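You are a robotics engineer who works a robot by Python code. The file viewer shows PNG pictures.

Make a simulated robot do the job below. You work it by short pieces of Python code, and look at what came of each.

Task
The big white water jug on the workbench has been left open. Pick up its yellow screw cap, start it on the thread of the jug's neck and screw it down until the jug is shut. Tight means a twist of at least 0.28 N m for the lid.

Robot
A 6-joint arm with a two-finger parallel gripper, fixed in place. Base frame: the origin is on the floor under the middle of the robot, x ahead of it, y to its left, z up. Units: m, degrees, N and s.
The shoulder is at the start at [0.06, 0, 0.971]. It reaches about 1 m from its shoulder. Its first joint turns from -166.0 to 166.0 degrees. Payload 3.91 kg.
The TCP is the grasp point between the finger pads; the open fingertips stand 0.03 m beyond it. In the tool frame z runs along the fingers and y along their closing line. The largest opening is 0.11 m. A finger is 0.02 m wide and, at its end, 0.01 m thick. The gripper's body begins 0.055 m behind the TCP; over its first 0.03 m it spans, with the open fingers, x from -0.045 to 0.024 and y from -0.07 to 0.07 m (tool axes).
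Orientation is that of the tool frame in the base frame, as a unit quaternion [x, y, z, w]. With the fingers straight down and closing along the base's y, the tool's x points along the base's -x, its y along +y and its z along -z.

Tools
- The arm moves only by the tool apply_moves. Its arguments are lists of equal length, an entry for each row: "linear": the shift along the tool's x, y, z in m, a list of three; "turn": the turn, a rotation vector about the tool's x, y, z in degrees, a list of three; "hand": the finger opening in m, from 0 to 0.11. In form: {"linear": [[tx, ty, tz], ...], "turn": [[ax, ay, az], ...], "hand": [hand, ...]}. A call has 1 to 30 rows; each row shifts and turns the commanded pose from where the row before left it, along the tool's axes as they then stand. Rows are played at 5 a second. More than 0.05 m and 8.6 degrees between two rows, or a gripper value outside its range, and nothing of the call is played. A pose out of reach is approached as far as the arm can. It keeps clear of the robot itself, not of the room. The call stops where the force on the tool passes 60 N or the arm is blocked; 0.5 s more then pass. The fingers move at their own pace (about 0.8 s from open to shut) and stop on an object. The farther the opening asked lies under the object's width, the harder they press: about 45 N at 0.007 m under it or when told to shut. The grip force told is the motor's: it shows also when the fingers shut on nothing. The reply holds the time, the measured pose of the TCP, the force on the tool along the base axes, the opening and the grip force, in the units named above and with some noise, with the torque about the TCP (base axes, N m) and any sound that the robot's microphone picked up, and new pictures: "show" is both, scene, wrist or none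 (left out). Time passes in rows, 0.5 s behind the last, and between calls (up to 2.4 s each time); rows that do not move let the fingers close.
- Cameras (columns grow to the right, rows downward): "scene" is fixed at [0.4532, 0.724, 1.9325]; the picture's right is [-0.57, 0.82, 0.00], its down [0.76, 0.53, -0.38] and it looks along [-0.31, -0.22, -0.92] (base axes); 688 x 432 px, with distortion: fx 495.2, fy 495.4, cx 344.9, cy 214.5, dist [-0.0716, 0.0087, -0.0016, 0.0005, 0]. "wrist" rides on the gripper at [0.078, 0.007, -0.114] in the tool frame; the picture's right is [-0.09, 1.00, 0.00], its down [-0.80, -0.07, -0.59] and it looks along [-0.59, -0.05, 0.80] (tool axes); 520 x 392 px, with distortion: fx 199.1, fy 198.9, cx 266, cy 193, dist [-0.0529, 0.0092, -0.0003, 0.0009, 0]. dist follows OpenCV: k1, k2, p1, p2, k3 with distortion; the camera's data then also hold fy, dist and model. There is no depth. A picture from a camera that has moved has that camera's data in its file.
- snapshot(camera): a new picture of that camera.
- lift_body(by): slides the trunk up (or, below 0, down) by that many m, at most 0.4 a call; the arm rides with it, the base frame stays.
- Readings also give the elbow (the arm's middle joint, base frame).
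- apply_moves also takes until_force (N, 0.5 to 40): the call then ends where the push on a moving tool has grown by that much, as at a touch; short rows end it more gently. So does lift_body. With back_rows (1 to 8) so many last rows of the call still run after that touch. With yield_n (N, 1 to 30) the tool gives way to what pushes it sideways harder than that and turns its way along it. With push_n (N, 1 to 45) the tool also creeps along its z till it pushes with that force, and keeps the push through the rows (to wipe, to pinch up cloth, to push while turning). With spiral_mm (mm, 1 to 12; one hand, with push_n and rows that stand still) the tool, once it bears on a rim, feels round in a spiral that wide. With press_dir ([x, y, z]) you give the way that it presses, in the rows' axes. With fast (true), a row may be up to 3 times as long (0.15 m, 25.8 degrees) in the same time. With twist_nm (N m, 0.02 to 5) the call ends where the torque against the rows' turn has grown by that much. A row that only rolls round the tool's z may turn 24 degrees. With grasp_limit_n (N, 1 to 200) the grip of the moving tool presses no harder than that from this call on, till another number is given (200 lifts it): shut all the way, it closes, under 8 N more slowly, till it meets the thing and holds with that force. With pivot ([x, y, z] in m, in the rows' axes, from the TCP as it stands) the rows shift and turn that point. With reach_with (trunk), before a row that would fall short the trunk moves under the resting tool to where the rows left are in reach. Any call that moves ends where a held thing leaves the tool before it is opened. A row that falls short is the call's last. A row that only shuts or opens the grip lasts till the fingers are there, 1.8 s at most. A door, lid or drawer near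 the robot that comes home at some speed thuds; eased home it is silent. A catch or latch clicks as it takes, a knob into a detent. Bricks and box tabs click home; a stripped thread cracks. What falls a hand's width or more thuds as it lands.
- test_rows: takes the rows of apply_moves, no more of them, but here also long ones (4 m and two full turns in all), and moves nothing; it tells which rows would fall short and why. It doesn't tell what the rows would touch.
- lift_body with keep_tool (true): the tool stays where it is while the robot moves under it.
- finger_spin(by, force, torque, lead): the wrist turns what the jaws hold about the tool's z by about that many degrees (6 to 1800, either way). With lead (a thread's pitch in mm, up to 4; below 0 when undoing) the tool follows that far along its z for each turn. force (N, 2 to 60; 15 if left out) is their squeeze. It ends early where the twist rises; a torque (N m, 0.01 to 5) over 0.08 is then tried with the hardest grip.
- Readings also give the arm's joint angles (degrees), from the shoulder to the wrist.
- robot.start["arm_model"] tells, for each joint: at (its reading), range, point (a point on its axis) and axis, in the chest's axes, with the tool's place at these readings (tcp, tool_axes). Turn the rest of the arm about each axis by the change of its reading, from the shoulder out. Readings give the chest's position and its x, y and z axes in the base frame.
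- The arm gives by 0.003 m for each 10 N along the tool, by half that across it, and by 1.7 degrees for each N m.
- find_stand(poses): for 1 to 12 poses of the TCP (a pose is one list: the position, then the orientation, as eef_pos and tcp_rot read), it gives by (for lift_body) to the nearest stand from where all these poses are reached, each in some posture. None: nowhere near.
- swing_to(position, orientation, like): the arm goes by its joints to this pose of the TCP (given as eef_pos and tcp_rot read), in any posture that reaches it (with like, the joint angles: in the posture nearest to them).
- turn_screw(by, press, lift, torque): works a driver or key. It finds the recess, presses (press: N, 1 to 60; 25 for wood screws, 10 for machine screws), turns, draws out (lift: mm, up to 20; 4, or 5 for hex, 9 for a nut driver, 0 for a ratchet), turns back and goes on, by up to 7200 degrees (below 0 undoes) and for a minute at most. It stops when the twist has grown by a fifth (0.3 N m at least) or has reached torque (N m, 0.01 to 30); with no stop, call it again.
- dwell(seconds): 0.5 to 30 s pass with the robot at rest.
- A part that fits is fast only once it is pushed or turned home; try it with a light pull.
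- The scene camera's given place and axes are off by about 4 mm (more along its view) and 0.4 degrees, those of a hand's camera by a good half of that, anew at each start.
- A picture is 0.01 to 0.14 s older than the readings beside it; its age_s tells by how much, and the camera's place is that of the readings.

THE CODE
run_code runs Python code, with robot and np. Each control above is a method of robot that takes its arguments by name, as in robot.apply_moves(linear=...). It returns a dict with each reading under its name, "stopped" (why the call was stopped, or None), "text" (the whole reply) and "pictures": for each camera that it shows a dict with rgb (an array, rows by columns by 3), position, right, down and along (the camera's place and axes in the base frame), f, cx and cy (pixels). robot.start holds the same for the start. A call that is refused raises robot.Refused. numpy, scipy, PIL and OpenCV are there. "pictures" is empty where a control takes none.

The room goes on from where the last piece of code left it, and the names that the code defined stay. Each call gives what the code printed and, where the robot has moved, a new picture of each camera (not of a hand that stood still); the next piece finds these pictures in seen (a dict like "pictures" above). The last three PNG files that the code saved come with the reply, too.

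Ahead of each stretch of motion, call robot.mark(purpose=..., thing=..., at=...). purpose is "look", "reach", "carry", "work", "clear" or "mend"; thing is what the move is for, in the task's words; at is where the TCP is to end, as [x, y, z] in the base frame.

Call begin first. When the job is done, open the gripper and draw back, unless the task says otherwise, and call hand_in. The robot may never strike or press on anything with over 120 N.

Request:
begin()

```text
The code runs in /workdir/runs/start0.
time_s: 0.0
eef_pos: [0.0185, 0.4084, 1.3033]
tcp_rot: [0.0, 1.0, 0.001, 0.0]
force: [0.7, -0.1, -0.3]
ft_torque: [-0.02, -0.03, 0.02]
width: 0.1095
grasp_force: 0.1
joint angles: [-104.9, 14.2, 0.0, 50.4, 0.0, 115.2, 104.9]
elbow: [0.0426, 0.0547, 1.4009]
trunk travel left (down, up): [-0.386, 0.154]
chest position: [-0.0019, 0.0021, 0.9707]
chest axes: [[1.0, 0.0002, 0.0007], [-0.0002, 1.0, -0.0011], [-0.0007, 0.0011, 1.0]]
at 0 s; pictures: scene, wrist
```

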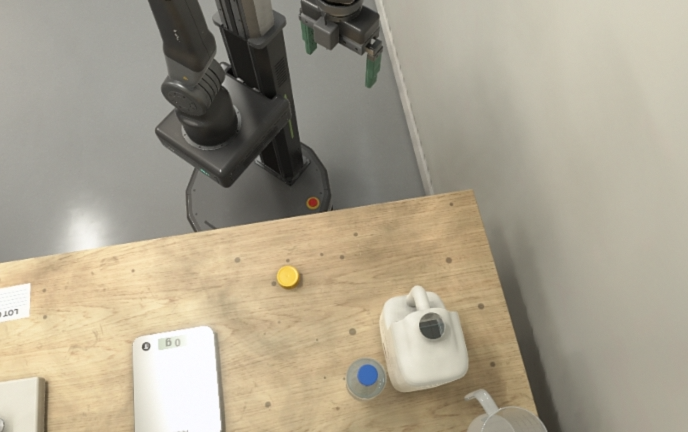

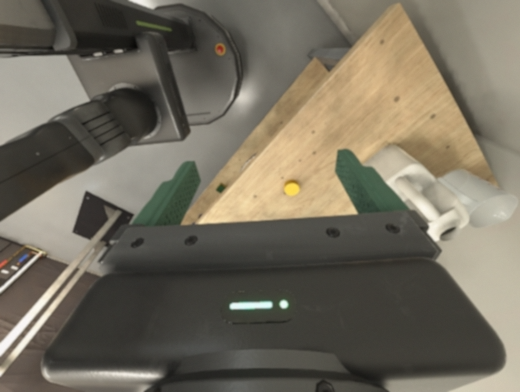

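```python
import json, cv2
from PIL import Image
s=robot.start
for k,v in s.items():
    if k!='pictures': print(k,v)
for c,p in s['pictures'].items():
    print(c,{k:v for k,v in p.items() if k!='rgb'})
im=s['pictures']['scene']['rgb']
Image.fromarray(im[240:432,250:560]).resize((1550,960),Image.BICUBIC).save('a.png')
im=s['pictures']['wrist']['rgb']
Image.fromarray(im[100:280,260:520]).resize((1300,900),Image.BICUBIC).save('b.png')
```

```text
stopped None
text time_s: 0.0
eef_pos: [0.0185, 0.4084, 1.3033]
tcp_rot: [0.0, 1.0, 0.001, 0.0]
force: [0.7, -0.1, -0.3]
ft_torque: [-0.02, -0.03, 0.02]
width: 0.1095
grasp_force: 0.1
joint angles: [-104.9, 14.2, 0.0, 50.4, 0.0, 115.2, 104.9]
elbow: [0.0426, 0.0547, 1.4009]
trunk travel left (down, up): [-0.386, 0.154]
chest position: [-0.0019, 0.0021, 0.9707]
chest axes: [[1.0, 0.0002, 0.0007], [-0.0002, 1.0, -0.0011], [-0.0007, 0.0011, 1.0]]
time_s 0.0
eef_pos [0.0185, 0.4084, 1.3033]
tcp_rot [0.0, 1.0, 0.001, 0.0]
force [0.7, -0.1, -0.3]
ft_torque [-0.02, -0.03, 0.02]
width 0.1095
grasp_force 0.1
joint angles [-104.9, 14.2, 0.0, 50.4, 0.0, 115.2, 104.9]
elbow [0.0426, 0.0547, 1.4009]
trunk travel left (down, up) [-0.386, 0.154]
chest position [-0.0019, 0.0021, 0.9707]
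chest axes [[1.0, 0.0002, 0.0007], [-0.0002, 1.0, -0.0011], [-0.0007, 0.0011, 1.0]]
arm_model {'at': [-104.93, 14.16, 0.0, 50.45, -0.05, 115.16, 104.9], 'range': [[-164.0, 164.0], [-84.0, 118.0], [0.0, 0.0], [2.0, 152.0], [-164.0, 164.0], [-115.0, 115.0], [-172.0, 172.0]], 'point': [[0.0606, -0.0009, -0.1799], [0.0607, -0.0011, 0.0001], [0.0527, 0.0293, 0.1252], [0.0464, 0.0532, 0.4293], [0.0141, 0.1745, 0.4337], [0.0201, 0.4048, 0.539], [0.02, 0.4052, 0.469]], 'axis': [[-0.0007, 0.0011, -1.0], [-0.9662, -0.2577, 0.0004], [0.0, 0.0, 0.0], [-0.9662, -0.2577, 0.0004], [-0.2325, 0.8724, 0.43], [-0.9663, -0.2573, -0.0004], [-0.001, 0.0053, -1.0]], 'slides': [False, False, False, False, False, False, False], 'tcp': [0.0198, 0.4059, 0.334], 'tool_axes': [[-1.0, -0.0002, 0.001], [-0.0002, 1.0, 0.0053], [-0.001, 0.0053, -1.0]]}
scene {'position': array([0.4532, 0.724 , 1.9325]), 'right': array([-0.5742,  0.8187,  0.    ]), 'down': array([ 0.757 ,  0.5309, -0.3809]), 'along': array([-0.3119, -0.2187, -0.9246]), 'f': 495.2, 'cx': 344.9, 'cy': 214.5, 'fy': 495.4, 'dist': array([-0.0716,  0.0087, -0.0016,  0.0005,  0.    ]), 'model': 'radial', 'age_s': 0.079}
wrist {'position': array([-0.0601,  0.4166,  1.4188]), 'right': array([0.088 , 0.9961, 0.0041]), 'down': array([ 0.8002, -0.0731,  0.5953]), 'along': array([ 0.5933, -0.0491, -0.8035]), 'f': 199.1, 'cx': 266.0, 'cy': 193.0, 'fy': 198.9, 'dist': array([-0.0529,  0.0092, -0.0003,  0.0009,  0.    ]), 'model': 'radial', 'age_s': 0.075}
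at 0 s; pictures: a.png, b.png
```

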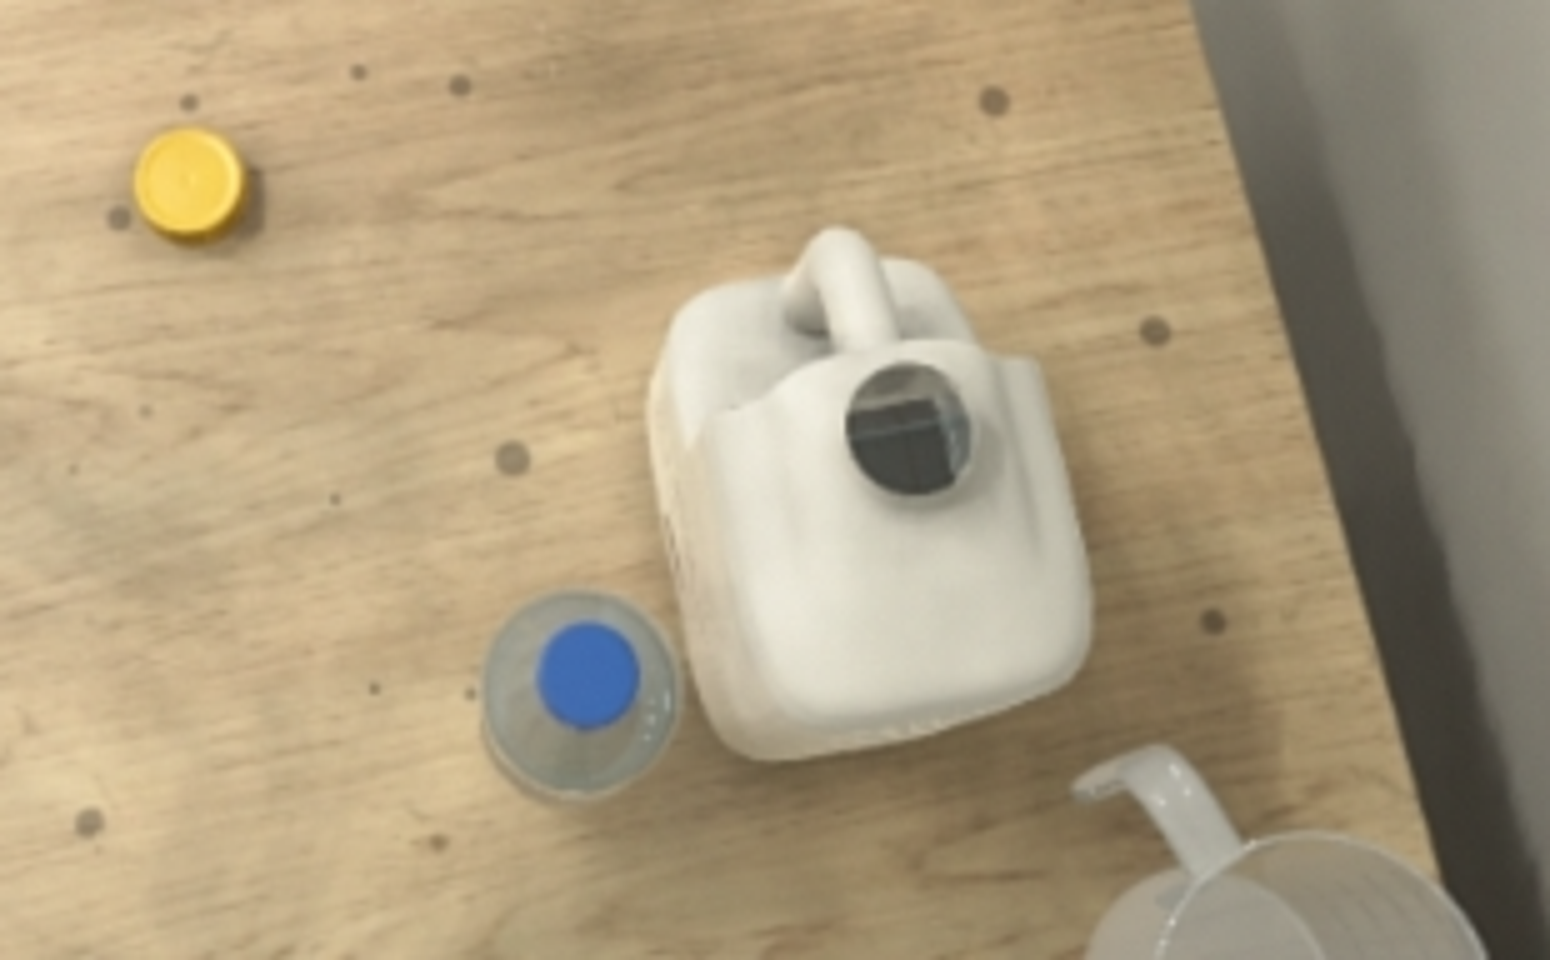

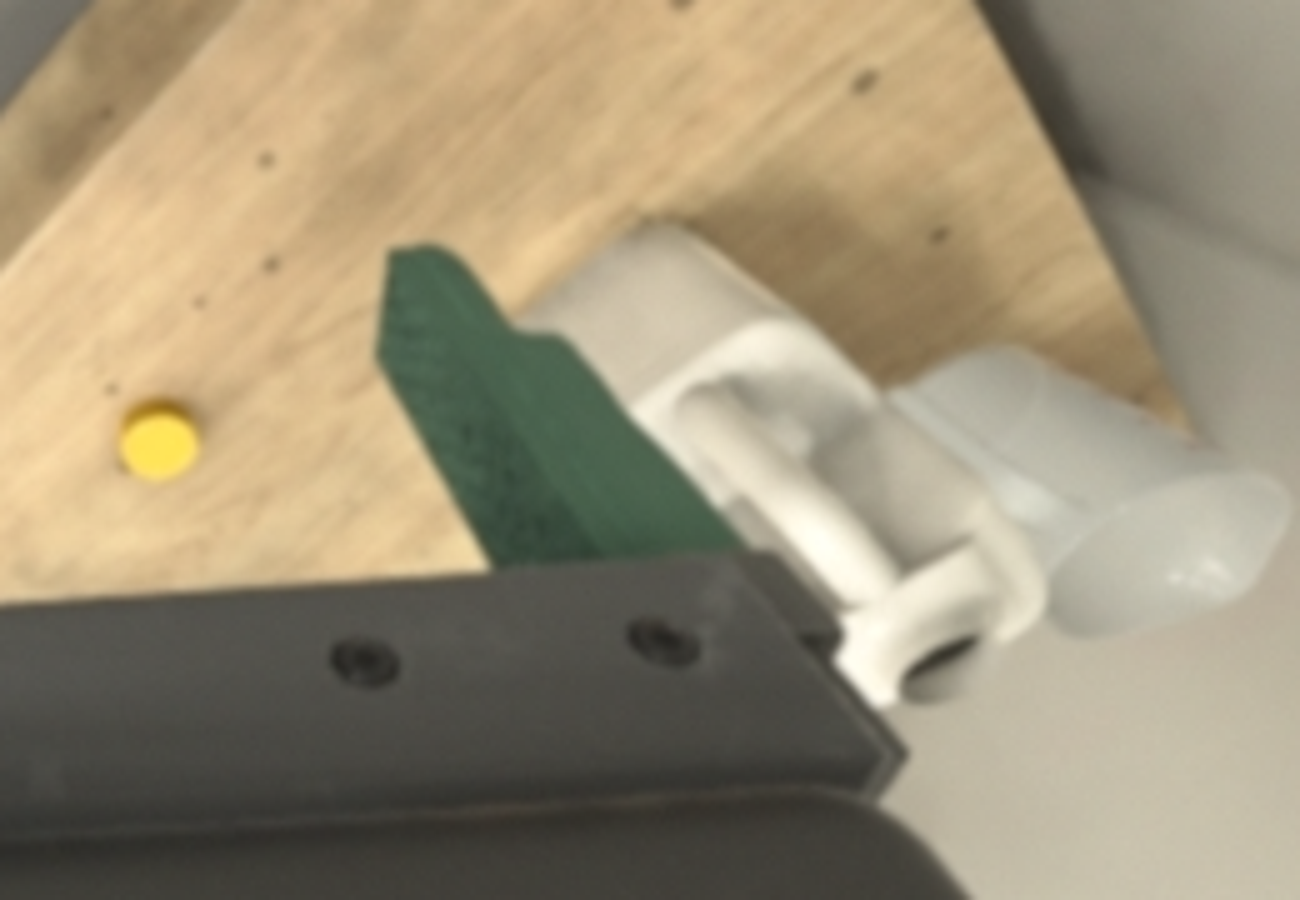

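```python
from scipy.spatial.transform import Rotation as Rot
def K(p): return np.array([[p['f'],0,p['cx']],[0,p.get('fy',p['f']),p['cy']],[0,0,1.]])
def Rc(p): return np.stack([p['right'],p['down'],p['along']],1)
def ray(p,uv):
    n=cv2.undistortPointsIter(np.array([[uv]],float),K(p),np.array(p['dist'],float),None,None,(3,100,1e-9))[0,0]
    d=Rc(p)@np.array([n[0],n[1],1]); return np.array(p['position']),d/np.linalg.norm(d)
def proj(p,X):
    X=np.atleast_2d(X).astype(float); Y=(X-p['position'])@Rc(p)
    return cv2.projectPoints(Y,np.zeros(3),np.zeros(3),K(p),np.array(p['dist'],float))[0][:,0]
def tri(rs):
    A=sum(np.eye(3)-np.outer(d,d) for o,d in rs); b=sum((np.eye(3)-np.outer(d,d))@o for o,d in rs)
    X=np.linalg.solve(A,b); return X,[np.linalg.norm(np.cross(X-o,d)) for o,d in rs]
def atz(p,uv,z):
    o,d=ray(p,uv); return o+d*(z-o[2])/d[2]
S0=s['pictures']['scene'];W0=s['pictures']['wrist']
fs=lambda x,y:(250+(x+.5)/5-.5,240+(y+.5)/5-.5)
fw=lambda x,y:(260+(x+.5)/5-.5,100+(y+.5)/5-.5)
np.set_printoptions(precision=4,suppress=True)
for n,a,b in [('cap',(189,180),(159,447)),('k1',(189,102),(112,388)),('k2',(359,72),(200,301)),('k3',(459,86),(271,265)),('k4',(1155,330),(864,81)),('k5',(1213,622),(938,235)),('k6',(994,101),(680,2)),('neck',(908,428),(945,670))]:
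    print(n,tri([ray(S0,fs(*a)),ray(W0,fw(*b))]))
print('corner',tri([ray(S0,(472,189)),ray(W0,(399,3))]))
```

```text
cap (array([0.2964, 0.4656, 0.9245]), [np.float64(0.0008306660355342732), np.float64(0.0008306660355342053)])
k1 (array([0.2652, 0.4393, 0.9031]), [np.float64(0.000400573084779863), np.float64(0.00040057308477971286)])
k2 (array([0.2113, 0.4919, 0.9024]), [np.float64(3.7479024592512615e-05), np.float64(3.7479024592608045e-05)])
k3 (array([0.1917, 0.5315, 0.9033]), [np.float64(7.788566397070732e-05), np.float64(7.78856639708189e-05)])
k4 (array([0.1118, 0.834 , 0.9047]), [np.float64(0.000774889131098103), np.float64(0.0007748891310980111)])
k5 (array([0.2028, 0.9127, 0.9049]), [np.float64(0.000642074114733009), np.float64(0.000642074114733218)])
k6 (array([0.0654, 0.7256, 0.9057]), [np.float64(0.0004994621318701889), np.float64(0.0004994621318703995)])
neck (array([0.2674, 0.7583, 1.1591]), [np.float64(0.0005397011659729286), np.float64(0.0005397011659732197)])
corner (array([-0.1164,  0.6847,  0.9013]), [np.float64(0.001100310181306309), np.float64(0.0011003101813064483)])
at 0 s; pictures: none, as the robot has not moved
```

```python
def Rdown(yaw):  # yaw 0: tool x = -base x
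    return Rot.from_euler('z',yaw,degrees=True)*Rot.from_quat([0,1,0,0])
for z in [1.15,1.17,1.19,1.21,1.23]:
    for yaw in [0,75]:
        try:
            r=robot.find_stand(poses=[[0.267,0.758,z]+list(Rdown(yaw).as_quat())])
            print(z,yaw,r['text'])
        except Exception as e: print(z,yaw,e)
r=robot.find_stand(poses=[[0.296,0.466,0.935]+list(Rdown(60).as_quat())]);print(r)
```

```text
1.15 0 by: None
1.15 75 by: None
1.17 0 by: None
1.17 75 by: None
1.19 0 by: None
1.19 75 by: None
1.21 0 by: None
1.21 75 by: None
1.23 0 by: None
1.23 75 by: None
{'stopped': None, 'text': 'by: 0.0', 'by': 0.0, 'pictures': {}}
at 0 s; pictures: scene, wrist
```

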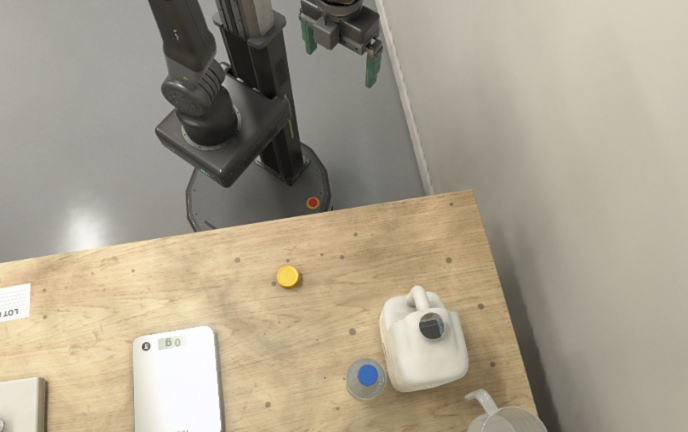

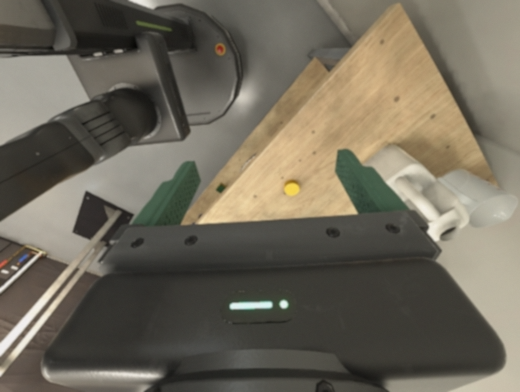

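```python
sh=np.array([0.0588,0.001]);N=np.array([0.267,0.758]);u=(N-sh)/np.linalg.norm(N-sh);print(np.linalg.norm(N-sh),u)
for z in [1.15,1.17,1.19,1.21,1.24]:
    out=[]
    for r_ in np.arange(0.64,0.79,0.01):
        P=sh+u*r_
        r=robot.find_stand(poses=[[P[0],P[1],z]+list(Rdown(75).as_quat())])
        out.append((round(float(r_),2),r['by']))
    print(z,out)
am=s['arm_model']
def fk(q,chest=None):
    R=np.eye(3);t=np.zeros(3);pts=[]
    for i in range(7):
        a=np.array(am['axis'][i]);p=np.array(am['point'][i])
        pts.append(R@p+t)
        if np.linalg.norm(a)<.5: continue
        Ri=Rot.from_rotvec(a/np.linalg.norm(a)*np.radians(q[i]-am['at'][i])).as_matrix()
        t=t+R@(p-Ri@p);R=R@Ri
    return R@np.array(am['tcp'])+t,R@np.array(am['tool_axes']).T,np.array(pts)
for q4 in [2,10,20,50,100,115,130,152]:
    q=list(am['at']);q[3]=q4;p,R,pts=fk(q);print(q4,np.linalg.norm(pts[5]-pts[1]))
```

```text
0.7851090624874992 [0.2652 0.9642]
1.15 [(0.64, 0.1), (0.65, 0.1), (0.66, 0.1), (0.67, 0.1), (0.68, 0.1), (0.69, 0.1), (0.7, None), (0.71, None), (0.72, None), (0.73, None), (0.74, None), (0.75, None), (0.76, None), (0.77, None), (0.78, None), (0.79, None)]
1.17 [(0.64, 0.1), (0.65, 0.1), (0.66, 0.1), (0.67, 0.1), (0.68, 0.1), (0.69, None), (0.7, None), (0.71, None), (0.72, None), (0.73, None), (0.74, None), (0.75, None), (0.76, None), (0.77, None), (0.78, None), (0.79, None)]
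1.19 [(0.64, 0.1), (0.65, 0.1), (0.66, 0.1), (0.67, 0.1), (0.68, None), (0.69, None), (0.7, None), (0.71, None), (0.72, None), (0.73, None), (0.74, None), (0.75, None), (0.76, None), (0.77, None), (0.78, None), (0.79, None)]
1.21 [(0.64, 0.1), (0.65, 0.1), (0.66, 0.1), (0.67, None), (0.68, None), (0.69, None), (0.7, None), (0.71, None), (0.72, None), (0.73, None), (0.74, None), (0.75, None), (0.76, None), (0.77, None), (0.78, None), (0.79, None)]
1.24 [(0.64, 0.1), (0.65, 0.1), (0.66, None), (0.67, None), (0.68, None), (0.69, None), (0.7, None), (0.71, None), (0.72, None), (0.73, None), (0.74, None), (0.75, None), (0.76, None), (0.77, None), (0.78, None), (0.79, None)]
2 0.7908038849893666
10 0.7810117063721455
20 0.7635116777299233
50 0.67753342150881
100 0.43943659255073597
115 0.3513747166859316
130 0.2597510295121802
152 0.13312900745530004
at 0 s; pictures: scene, wrist
```

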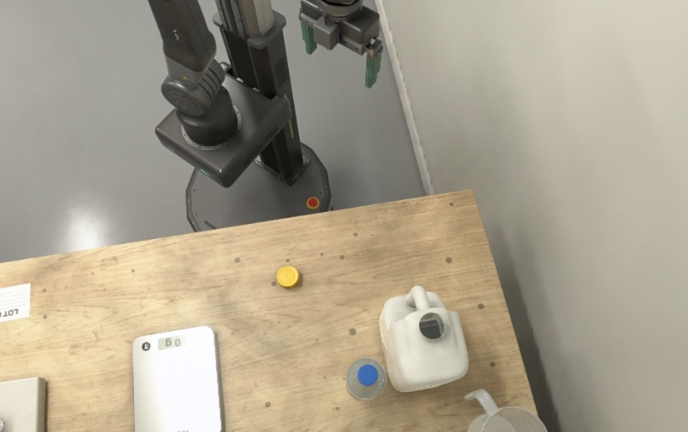

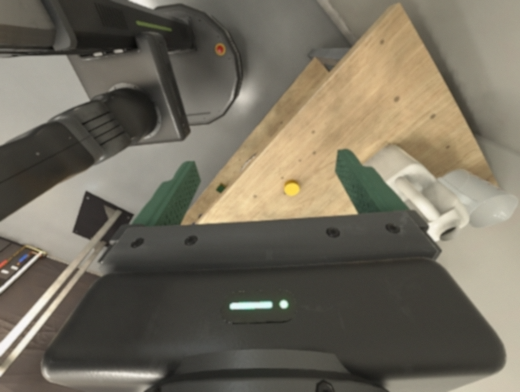

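```python
from scipy.optimize import least_squares
TH=40.
def Rl(yaw,th=TH): return Rdown(yaw)*Rot.from_euler('y',-th,degrees=True)
print(Rl(0).as_matrix())
w1=atz(S0,(425,193),0);w2=atz(S0,(383,40),0);print('wall',w1,w2)
wd=(w1-w2)[:2];wd/=np.linalg.norm(wd);wn=np.array([wd[1],-wd[0]]);print('neck to wall',(N-w1[:2])@wn, 'table edge',(atz(S0,(536,410),.903)[:2]-w1[:2])@wn)
def ik(P,R,chz,q0):
    ch=np.array([-0.0019,0.0021,chz])
    def f(x):
        q=np.insert(x,2,0);p,Rm,_=fk(q)
        return np.r_[(p+ch-P)*10,Rot.from_matrix(Rm@R.as_matrix().T).as_rotvec()]
    o=least_squares(f,np.delete(q0,2));q=np.insert(o.x,2,0);return q,np.linalg.norm(o.fun),fk(q)[2]+ch
def tcp_for(capbottom,yaw,th=TH,clear=0.002):
    t=np.radians(th);d=np.array([np.cos(np.radians(yaw)),np.sin(np.radians(yaw)),0])
    return np.array(capbottom)+d*(0.01*np.cos(t)-0.03*np.sin(t))+np.array([0,0,clear+0.01*np.sin(t)+0.03*np.cos(t)])
q=np.array([-75,50,0,30,0,60,0.])
for zb in [1.145,1.18]:
  for yaw in range(135,14,-20):
    q,e,pts=ik(tcp_for([.267,.758,zb],yaw),Rl(yaw),1.12,q);print(zb,yaw,q.round(1),round(e,5),'wrist-wall',round((pts[5,:2]-w1[:2])@wn,3))
q,e,pts=ik(tcp_for([.296,.466,.903],65),Rl(65),0.9707,np.array([-65,30,0,100,0,20,0.]));print(q,e,pts)
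Image.fromarray(W0['rgb'][140:240,110:420]).resize((1550,500),Image.BICUBIC).save('a.png')
Image.fromarray(S0['rgb'][0:100,280:400]).resize((960,800),Image.BICUBIC).save('b.png')
```

```text
[[-0.766   0.      0.6428]
 [ 0.      1.      0.    ]
 [-0.6428  0.     -0.766 ]]
wall [-0.4785  0.4918  0.    ] [-1.0769 -0.1173  0.    ]
neck to wall 0.34522527808291104 table edge 0.1300976473995434
1.145 135 [-68.9  61.6   0.   20.2  36.4  81.6 -66.2] 0.0 wrist-wall 0.489
1.145 115 [-71.6  54.2   0.   35.4  29.8  62.6 -50.7] 0.0 wrist-wall 0.48
1.145 95 [-75.7  50.1   0.   45.2  16.6  47.6 -26.4] 0.0 wrist-wall 0.454
1.145 75 [-80.4  49.1   0.   51.1  -5.4  40.1   8.2] 0.0 wrist-wall 0.416
1.145 55 [-84.   50.9   0.   51.4 -26.4  44.6  42.4] 0.0 wrist-wall 0.369
1.145 35 [-86.8  55.5   0.   44.2 -36.3  58.6  65.1] 0.0 wrist-wall 0.319
1.145 15 [-88.5  63.5   0.   28.9 -39.2  77.6  78.7] 0.0 wrist-wall 0.272
1.18 135 [-68.9  61.2   0.   15.6  36.1  85.6 -63.2] 0.0 wrist-wall 0.489
1.18 115 [-71.6  53.2   0.   31.8  28.7  66.5 -48.2] 0.0 wrist-wall 0.48
1.18 95 [-75.8  48.8   0.   42.   15.6  51.9 -24.7] 0.0 wrist-wall 0.454
1.18 75 [-80.4  47.7   0.   47.7  -4.9  44.8   7.6] 0.0 wrist-wall 0.416
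1.18 55 [-84.1  49.6   0.   47.7 -24.5  49.2  39.6] 0.0 wrist-wall 0.369
1.18 35 [-86.9  54.5   0.   40.2 -34.7  62.8  61.9] 0.0 wrist-wall 0.319
1.18 15 [-88.5  63.3   0.   23.6 -38.5  81.9  75.2] 0.0 wrist-wall 0.272
[-68.9983  27.4907   0.     112.4166 -40.1489   1.9814  43.2081] 0.033075519958072216 [[0.0587 0.0012 0.7908]
 [0.0588 0.001  0.9708]
 [0.0803 0.0565 1.0853]
 [0.1143 0.1444 1.3754]
 [0.1272 0.1781 1.2551]
 [0.2415 0.3377 1.095 ]
 [0.2585 0.3779 1.0403]]
at 0 s; pictures: a.png, b.png
```

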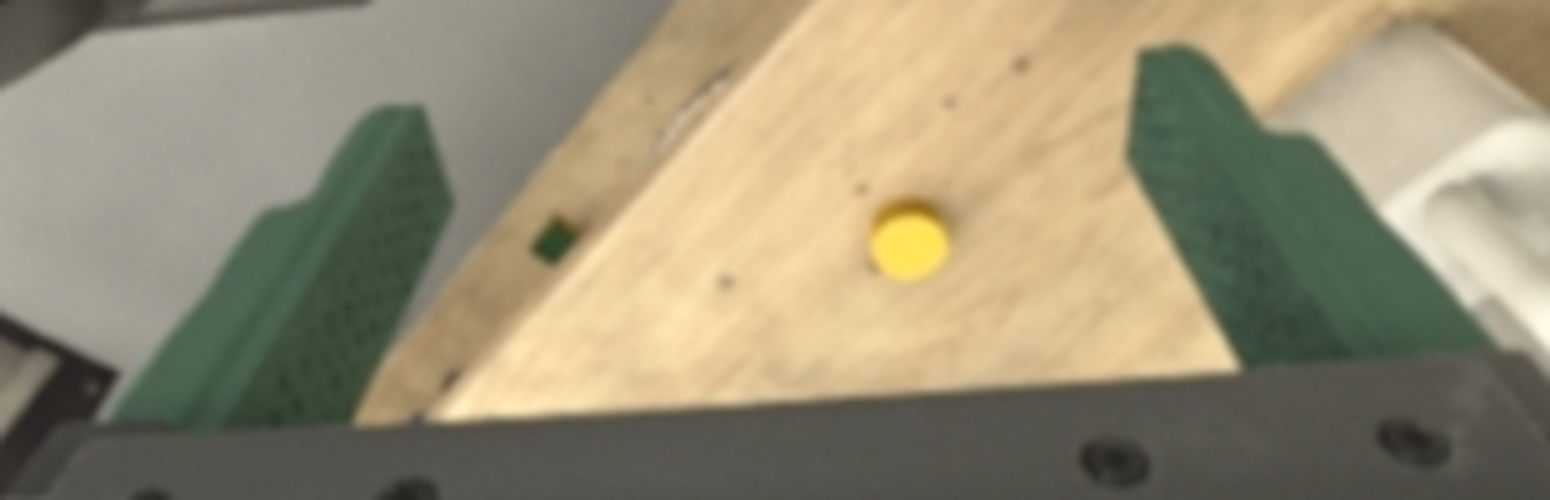

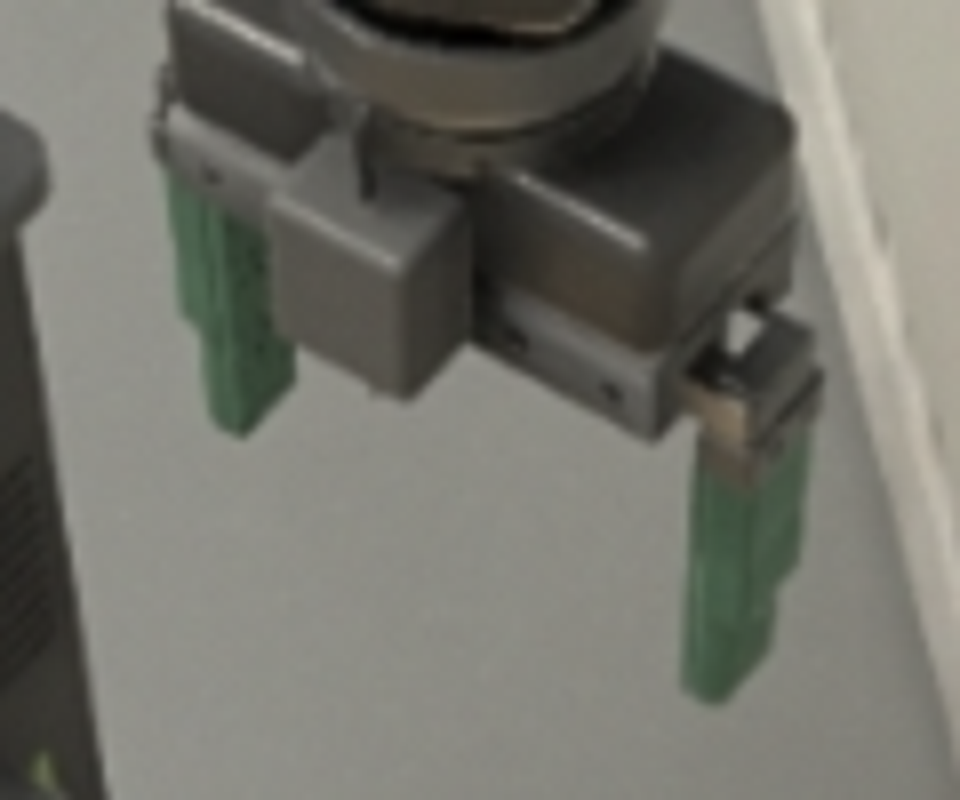

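```python
def rows_from(P0,R0,poses):
    L=[];T=[];P=np.array(P0,float);R=R0
    for p,r in poses:
        L.append(R.inv().apply(np.array(p)-P).tolist());T.append(np.degrees((R.inv()*r).as_rotvec()).tolist());P=np.array(p);R=r
    return L,T
def ease(n,a=0.25):
    t=(np.arange(n)+.5)/n;v=np.minimum(1,np.minimum(t,1-t)/a);return np.cumsum(v)/v.sum()
CAP=np.array([.2964,.4656,.903])
P0=np.array(s['eef_pos']);R0=Rot.from_quat(s['tcp_rot'])
for YP in [100,120]:
    Pg=tcp_for(CAP,YP)+[0,0,.05]
    poses=[(P0+(Pg-P0)*e,Rl(YP*e,TH*e)) for e in ease(22)]
    L,T=rows_from(P0,R0,poses)
    print(YP,max(np.linalg.norm(L,axis=1)),max(np.linalg.norm(T,axis=1)))
    q=np.array(am['at'])
    for p,r in poses[1::2]+[(Pg-[0,0,.05],Rl(YP))]:
        q,e,pts=ik(p,r,.9707,q);print(q.round(0),round(e,4))
    print(robot.test_rows(linear=L,turn=T,hand=[.08]*len(L))['text'])
```

```text
100 0.025794241318630246 6.509123481570959
[-104.   14.    0.   52.   -1.  114.  102.] 0.0
[-103.   13.    0.   57.   -4.  110.   93.] 0.0
[-101.   12.    0.   65.   -8.  102.   79.] 0.0
[-98.  11.   0.  74. -12.  90.  65.] 0.0
[-94.  10.   0.  82. -14.  77.  52.] 0.0
[-89.   9.   0.  90. -13.  63.  37.] 0.0
[-82.  10.   0.  95.  -8.  48.  18.] 0.0
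[-74.  14.   0.  97.   6.  38. -10.] 0.0
[-65.  19.   0.  95.  27.  36. -44.] 0.0
[-59.  23.   0.  93.  39.  39. -64.] 0.0
[-58.  24.   0.  92.  42.  40. -69.] 0.0
[-57.  29.   0.  94.  49.  36. -78.] 0.0
every row is in reach
120 0.025954215290100394 7.644556279617678
[-104.   14.    0.   52.   -1.  114.  101.] 0.0
[-103.   13.    0.   57.   -4.  110.   91.] 0.0
[-101.   12.    0.   65.   -8.  101.   75.] 0.0
[-97.  10.   0.  74. -11.  89.  59.] 0.0
[-93.   9.   0.  82. -12.  75.  41.] 0.0
[-86.   9.   0.  89.  -8.  61.  22.] 0.0
[-78.  11.   0.  93.   2.  49.  -5.] 0.0
[-68.  15.   0.  92.  20.  45. -39.] 0.0
[-59.  22.   0.  89.  36.  50. -69.] 0.0
[-55.  27.   0.  86.  43.  55. -84.] 0.0
[-54.  29.   0.  84.  44.  57. -88.] 0.0
[-53.  34.   0.  87.  48.  53. -94.] 0.0
every row is in reach
at 0 s; pictures: scene, wrist
```

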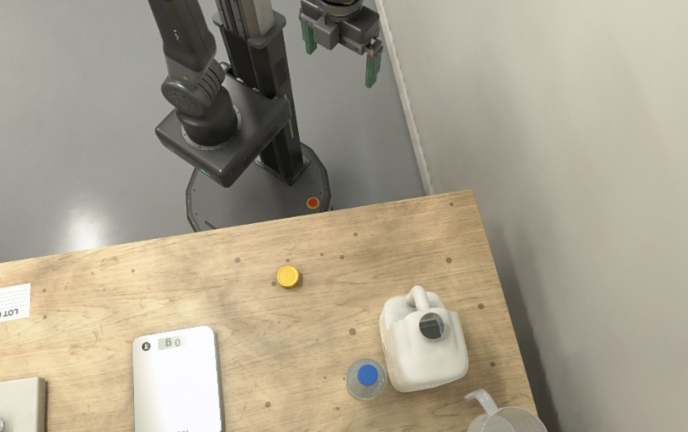

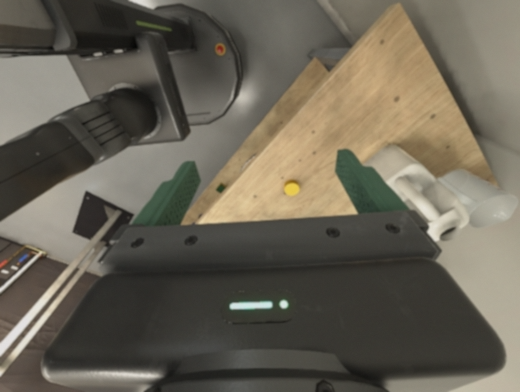

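```python
def avg(cam,n=6):
    ps=[robot.snapshot(camera=cam)['pictures'][cam] for i in range(n)]
    p=dict(ps[-1]);p['rgbf']=np.mean([x['rgb'] for x in ps],0);p['rgb']=p['rgbf'].round().astype(np.uint8)
    for k in ['position','right','down','along']: p[k]=np.mean([x[k] for x in ps],0)
    return p
SA=avg('scene')
def crop(p,x0,y0,x1,y1,k,name,curves=(),gain=None):
    im=p['rgb'][y0:y1,x0:x1]
    if gain: im=np.clip((p.get('rgbf',p['rgb'])[y0:y1,x0:x1].astype(float)-gain[0])*255/(gain[1]-gain[0]),0,255).astype(np.uint8)
    im=np.array(Image.fromarray(im).resize(((x1-x0)*k,(y1-y0)*k),Image.BICUBIC))
    for c in curves:
        for uv in proj(p,c):
            cv2.circle(im,(int(round((uv[0]-x0+.5)*k-.5)),int(round((uv[1]-y0+.5)*k-.5))),1,(255,0,0),-1)
    Image.fromarray(im).save(name)
def circ(c,r,n=60):
    a=np.linspace(0,2*np.pi,n,endpoint=False);return np.array(c)+np.c_[r*np.cos(a),r*np.sin(a),0*a]
YP=120
robot.mark(purpose='reach',thing='yellow screw cap',at=tcp_for(CAP,YP).tolist())
r=robot.apply_moves(linear=L,turn=T,hand=[.075]*len(L));print(r['text'])
W1=avg('wrist');r1=r
crop(W1,180,70,350,220,6,'a.png',[circ([.2964,.4656,.9245],.0233),circ(CAP,.0233)])
```

```text
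time_s: 5.5
eef_pos: [0.3023, 0.4554, 0.9854]
tcp_rot: [0.813, -0.471, -0.297, -0.171]
force: [0.2, 1.2, 1.1]
ft_torque: [0.01, 0.01, -0.03]
width: 0.0752
grasp_force: 0.1
joint angles: [-53.7, 28.7, 0.0, 84.4, 44.3, 57.4, -87.7]
elbow: [0.1562, 0.1311, 1.3716]
joints allow a turn about the tool's z of: [260.0, -80.0]
trunk travel left (down, up): [-0.386, 0.154]
chest position: [0.0006, 0.0017, 0.97]
chest axes: [[1.0, 0.0, -0.0004], [0.0, 1.0, -0.0012], [0.0004, 0.0012, 1.0]]
at 5 s; pictures: scene, wrist, a.png
```

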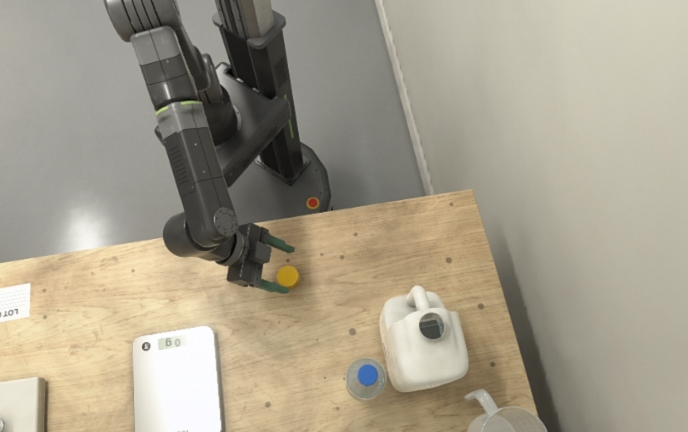

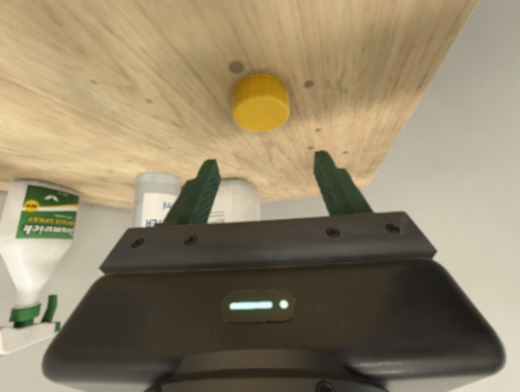

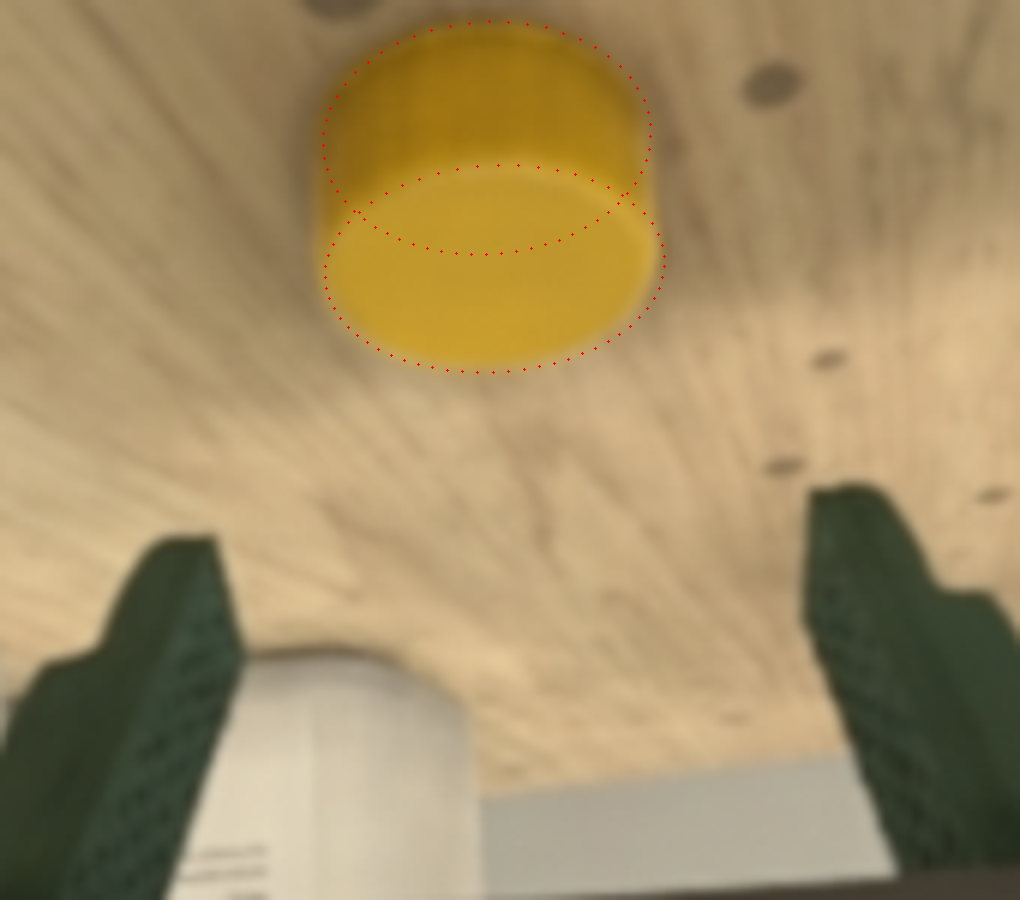

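```python
f1=lambda x,y:(180+(x+.5)/6-.5,70+(y+.5)/6-.5)
for n,a,b,c in [('k1',(189,102),(112,388),(772,85)),('k2',(359,72),(200,301),(829,359)),('k3',(459,86),(271,265),(784,467))]:
    print(n,tri([ray(S0,fs(*a)),ray(W0,fw(*b)),ray(W1,f1(*c))]))
def pose(r): return np.array(r['eef_pos']),Rot.from_quat(r['tcp_rot'])
P,R=pose(r1)
tips=[P+R.apply([[x,sy*.0376,z] for x,z in [(.01,.03),(0,.03),(-.01,.03),(.01,.02),(-.01,.02),(.01,.01),(-.01,.01),(.01,0),(-.01,0)]]) for sy in (-1,1)]
CAP=np.array([.2968,.4658,.903])
crop(W1,200,65,340,200,8,'a.png',tips+[circ(CAP+[0,0,.0215],.0231),circ(CAP,.0231)])
```

```text
k1 (array([0.2654, 0.4393, 0.9027]), [np.float64(0.0004969905717886273), np.float64(0.0004261873495206758), np.float64(0.0003256751900563164)])
k2 (array([0.2114, 0.492 , 0.9026]), [np.float64(0.00011079312115215223), np.float64(0.00022834813646182374), np.float64(0.0002926767722431451)])
k3 (array([0.1917, 0.5315, 0.9035]), [np.float64(0.00011264766904475405), np.float64(0.00017434755700106175), np.float64(0.00016421591892109785)])
at 5 s; pictures: a.png
```

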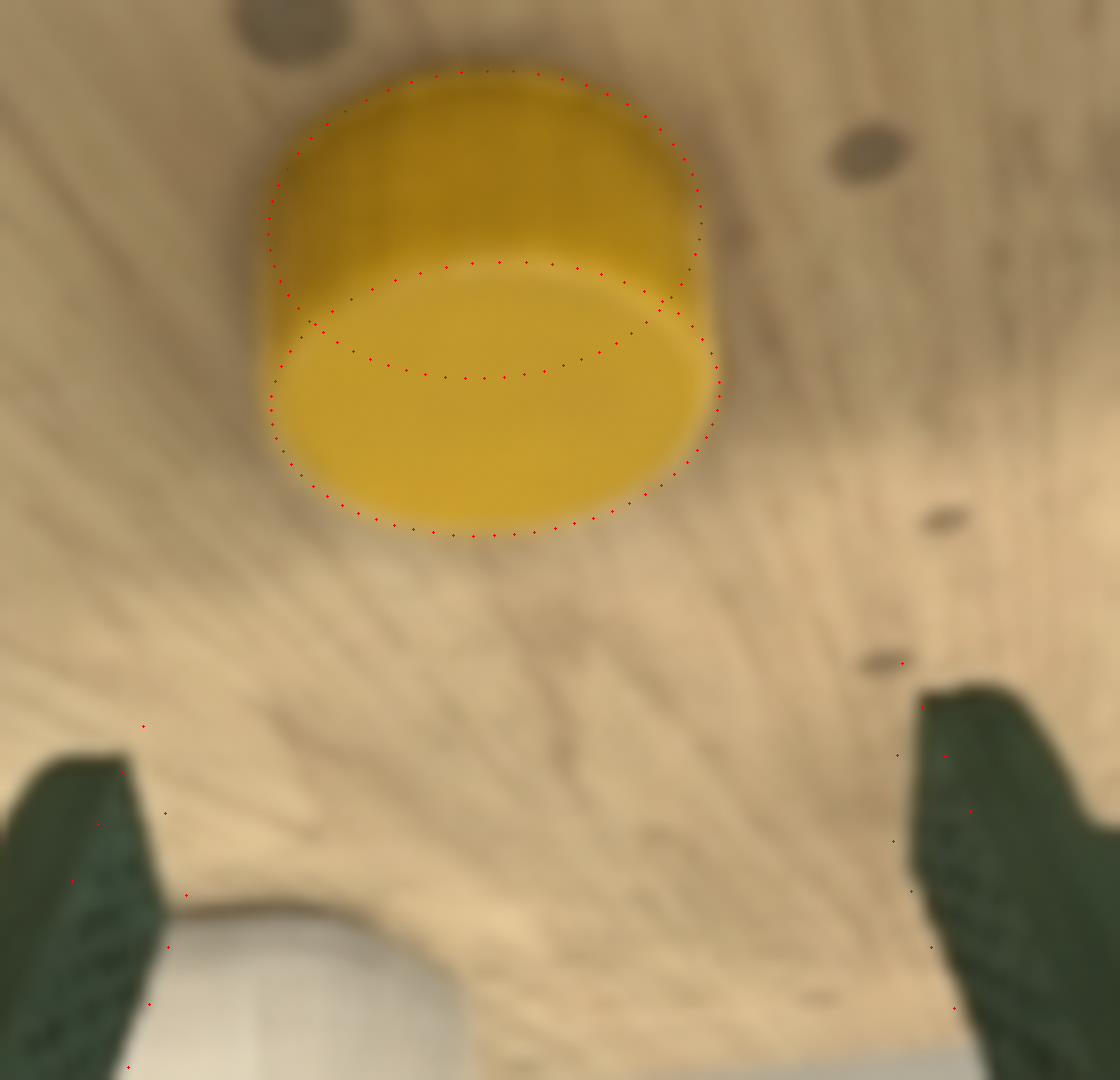

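```python
f2=lambda x,y:(200+(x+.5)/8-.5,65+(y+.5)/8-.5)
def intool(p,r,uv,y):
    P,R=pose(r);o,d=ray(p,uv);o=R.inv().apply(o-P);d=R.inv().apply(d);return o+d*(y-o[1])/d[1]
for uv,y in [((128,755),-.0376),((167,912),-.0376),((920,692),.0376),((909,862),.0376)]: print(intool(W1,r1,f2(*uv),y))
f3=lambda x,y:(110+(x+.5)/5-.5,140+(y+.5)/5-.5)
for uv,y in [((422,105),-.0548),((455,203),-.0548),((1139,49),.0548),((1126,155),.0548)]: print(intool(W0,s,f3(*uv),y))
print(R.inv().apply(W1['position']-P))
P_,R_=pose(s)
tips=[P_+R_.apply([[x,sy*.0548,z] for x,z in [(.01,.03),(-.01,.03),(.01,.02),(-.01,.02),(.01,0),(-.01,0)]]) for sy in (-1,1)]
crop(SA,280,0,400,100,8,'a.png',tips)
S1=avg('scene')
tips=[P+R.apply([[x,sy*.0376,z] for x,z in [(.01,.03),(-.01,.03),(.01,.02),(-.01,.02),(.01,0),(-.01,0)]]) for sy in (-1,1)]
crop(S1,240,220,320,310,10,'b.png',tips+[circ(CAP+[0,0,.0215],.0231)])
```

```text
[ 0.0102 -0.0376  0.0231]
[-0.0073 -0.0376  0.0225]
[0.011  0.0376 0.0212]
[-0.0077  0.0376  0.0218]
[ 0.0111 -0.0548  0.0262]
[-0.0077 -0.0548  0.0264]
[0.0147 0.0548 0.0177]
[-0.0028  0.0548  0.0174]
[ 0.0759  0.0076 -0.1153]
at 5 s; pictures: a.png, b.png
```

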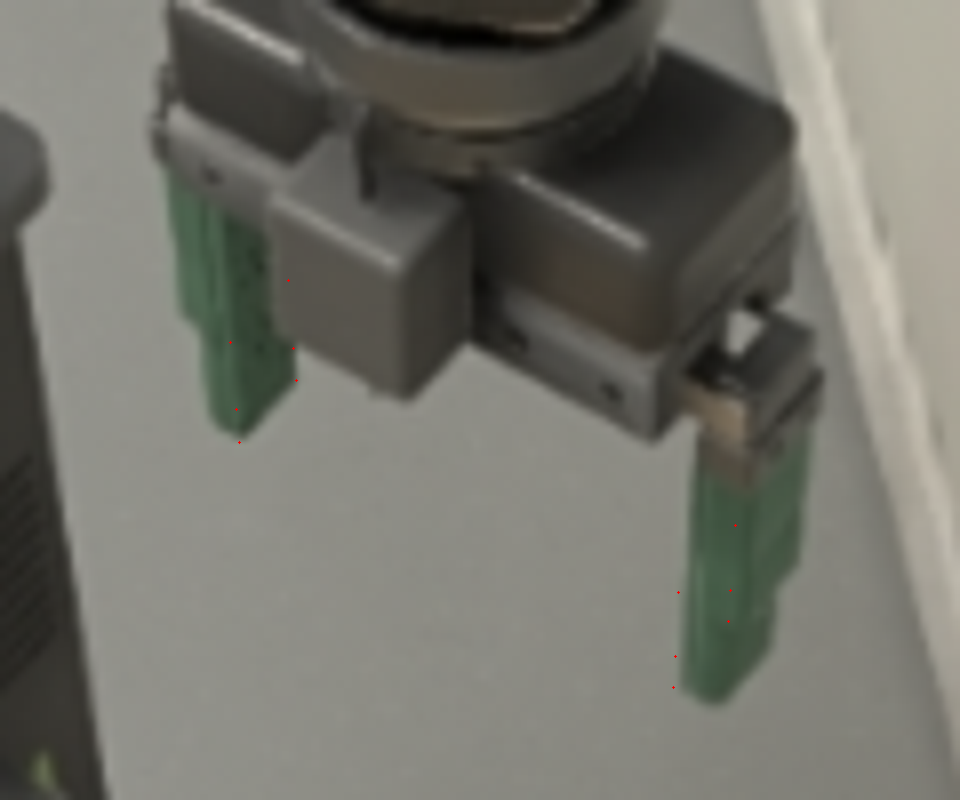

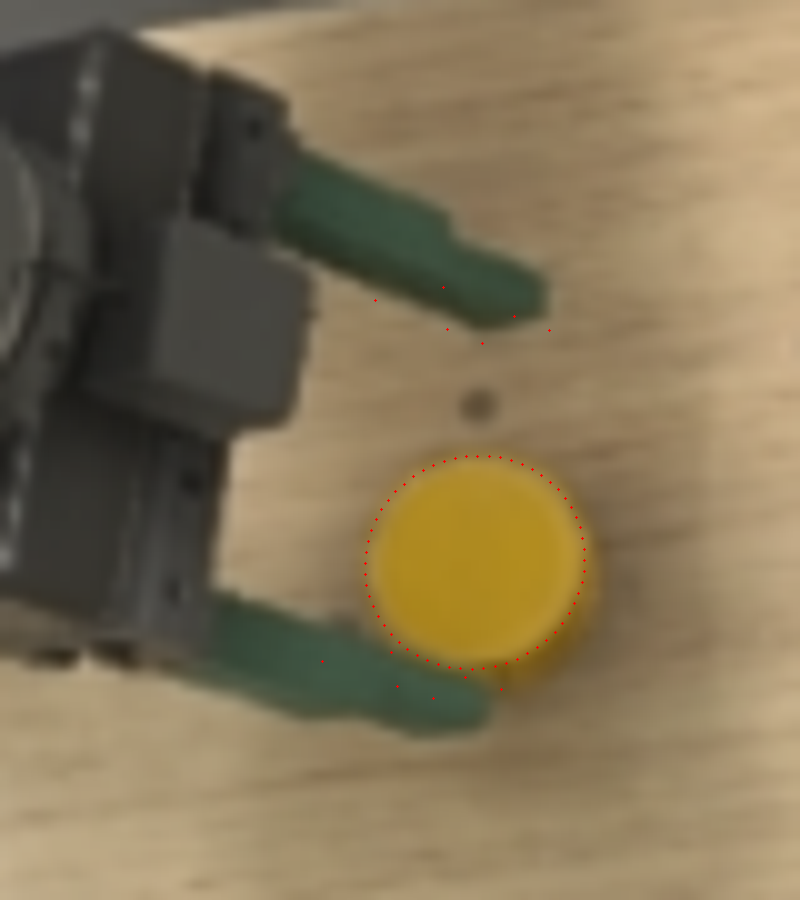

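```python
def now(n=4):
    rs=[robot.snapshot(camera='wrist') for i in range(n)]
    return rs
rs=now();print(rs[-1]['text']); print([x.get('eef_pos') for x in rs], [x['pictures']['wrist']['position'] for x in rs])
CMD=[Pg.copy(),Rl(YP)]
def go(poses,hand,**kw):
    L,T=rows_from(CMD[0],CMD[1],poses)
    if np.isscalar(hand): hand=[hand]*len(L)
    r=robot.apply_moves(linear=L,turn=T,hand=list(hand),**kw)
    if r['stopped'] or 'push_n' in kw or 'yield_n' in kw: CMD[:]=pose(r)
    else: CMD[:]=[np.array(poses[-1][0]),poses[-1][1]]
    print(r['text']);P,R=pose(r);print('err',P-poses[-1][0],np.degrees((R*poses[-1][1].inv()).as_rotvec()))
    return r
G=tcp_for(CAP,YP,clear=.0015);print(G)
robot.mark(purpose='reach',thing='yellow screw cap',at=G.tolist())
r=go([(Pg+(G-Pg)*e,Rl(YP)) for e in ease(6)],np.linspace(.072,.06,6),until_force=5)
if not r['stopped']:
    r=go([(G,Rl(YP))],0.0)
    r2=r;W2=avg('wrist')
    crop(W2,200,120,340,225,8,'a.png',[circ(CAP+[0,0,.0215],.0231),circ(CAP,.0231)])
```

```text
taken
[None, None, None, None] [array([0.3617, 0.3369, 1.0248]), array([0.3617, 0.3369, 1.0248]), array([0.3617, 0.3369, 1.0248]), array([0.3617, 0.3369, 1.0248])]
[0.3026 0.4557 0.9339]
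time_s: 8.1
eef_pos: [0.3027, 0.4552, 0.9344]
tcp_rot: [0.814, -0.471, -0.294, -0.172]
force: [0.2, 0.9, 0.7]
ft_torque: [0.02, -0.04, -0.01]
width: 0.0601
grasp_force: 0.0
joint angles: [-53.3, 33.1, 0.0, 87.0, 47.7, 52.5, -94.3]
elbow: [0.1722, 0.1589, 1.3592]
joints allow a turn about the tool's z of: [260.0, -70.0]
trunk travel left (down, up): [-0.386, 0.154]
chest position: [0.0006, 0.0018, 0.97]
chest axes: [[1.0, 0.0, -0.0004], [0.0, 1.0, -0.0013], [0.0004, 0.0013, 1.0]]
err [ 0.0001 -0.0005  0.0005] [-0.0691 -0.2425 -0.1733]
time_s: 9.4
eef_pos: [0.3021, 0.4536, 0.935]
tcp_rot: [0.814, -0.47, -0.296, -0.171]
force: [-0.4, 0.3, 0.3]
mean force: [0.1, -0.08, 0.15]
ft_torque: [0.01, 0.01, -0.03]
width: 0.0462
grasp_force: 45.0
joint angles: [-53.1, 33.2, 0.0, 86.9, 47.9, 52.8, -94.5]
elbow: [0.1745, 0.1546, 1.3573]
joints allow a turn about the tool's z of: [260.0, -70.0]
trunk travel left (down, up): [-0.386, 0.154]
chest position: [0.0006, 0.0018, 0.97]
chest axes: [[1.0, 0.0, -0.0005], [0.0, 1.0, -0.0013], [0.0005, 0.0013, 1.0]]
err [-0.0005 -0.0021  0.0011] [-0.0208 -0.0218 -0.007 ]
at 9 s; pictures: scene, wrist, a.png
```

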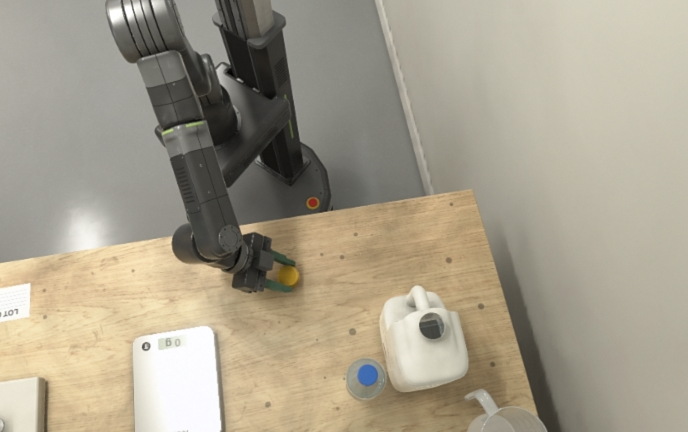

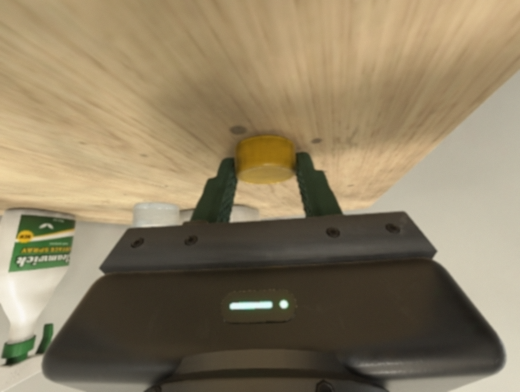

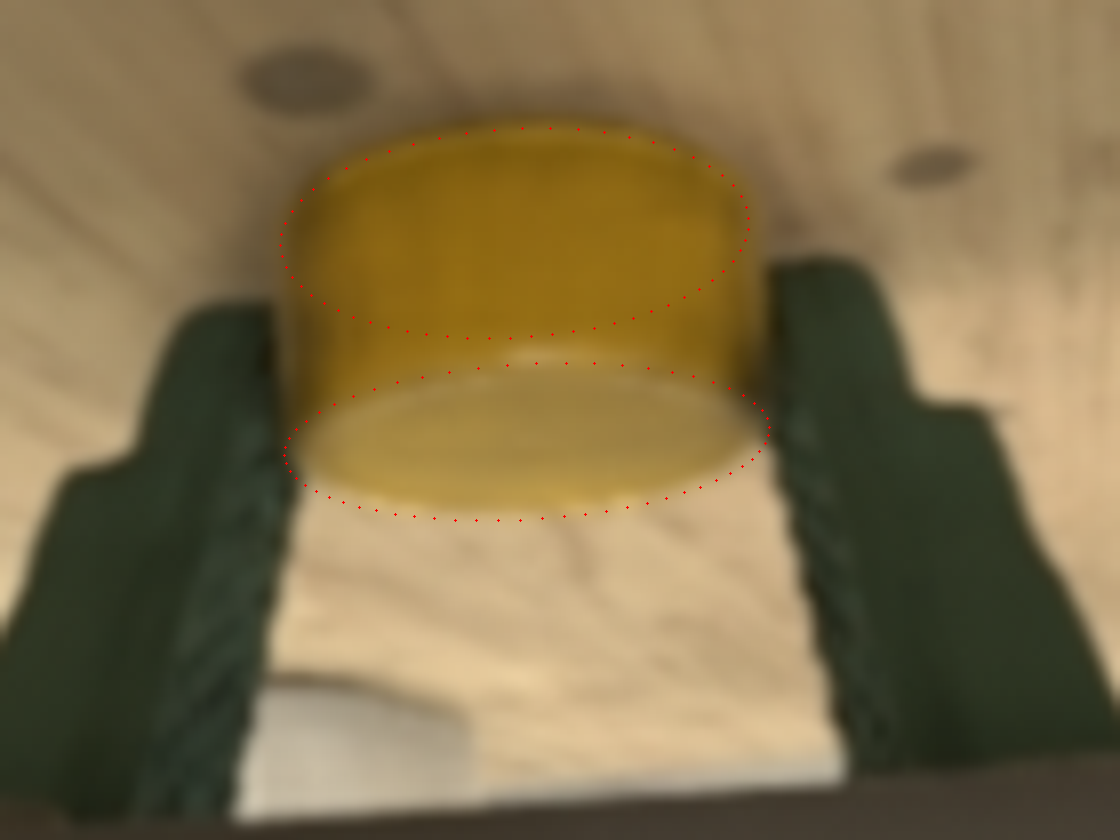

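```python
S2=avg('scene')
robot.mark(purpose='carry',thing='yellow screw cap',at=tcp_for([.267,.758,1.15],135).tolist())
r=robot.lift_body(by=0.15);print(r['text']);r3=r
CMD[0]=CMD[0]+[0,0,.15]
W3=avg('wrist');S3=avg('scene')
print(W2['position'],W3['position'],W1['position'])
crop(W3,200,120,340,225,8,'a.png',[circ(CAP+[0,0,.1715],.0231),circ(CAP+[0,0,.15],.0231)])
crop(SA,405,300,460,355,16,'b.png',[circ([.2674,.7583,1.159],.0197)])
```

```text
time_s: 11.8
eef_pos: [0.3029, 0.4544, 1.083]
tcp_rot: [0.814, -0.47, -0.296, -0.171]
force: [-0.1, 0.3, -0.3]
ft_torque: [0.01, -0.04, -0.03]
width: 0.0462
grasp_force: 44.3
joint angles: [-53.1, 33.3, 0.0, 87.0, 48.0, 52.7, -94.6]
elbow: [0.1757, 0.1532, 1.5077]
trunk travel left (down, up): [-0.536, 0.004]
chest position: [0.0017, 0.0008, 1.1216]
chest axes: [[1.0, 0.0, -0.0005], [0.0, 1.0, -0.0013], [0.0005, 0.0013, 1.0]]
[0.3628 0.336  0.9729] [0.363  0.3369 1.1214] [0.3617 0.3369 1.0248]
at 12 s; pictures: scene, wrist, a.png, b.png
```

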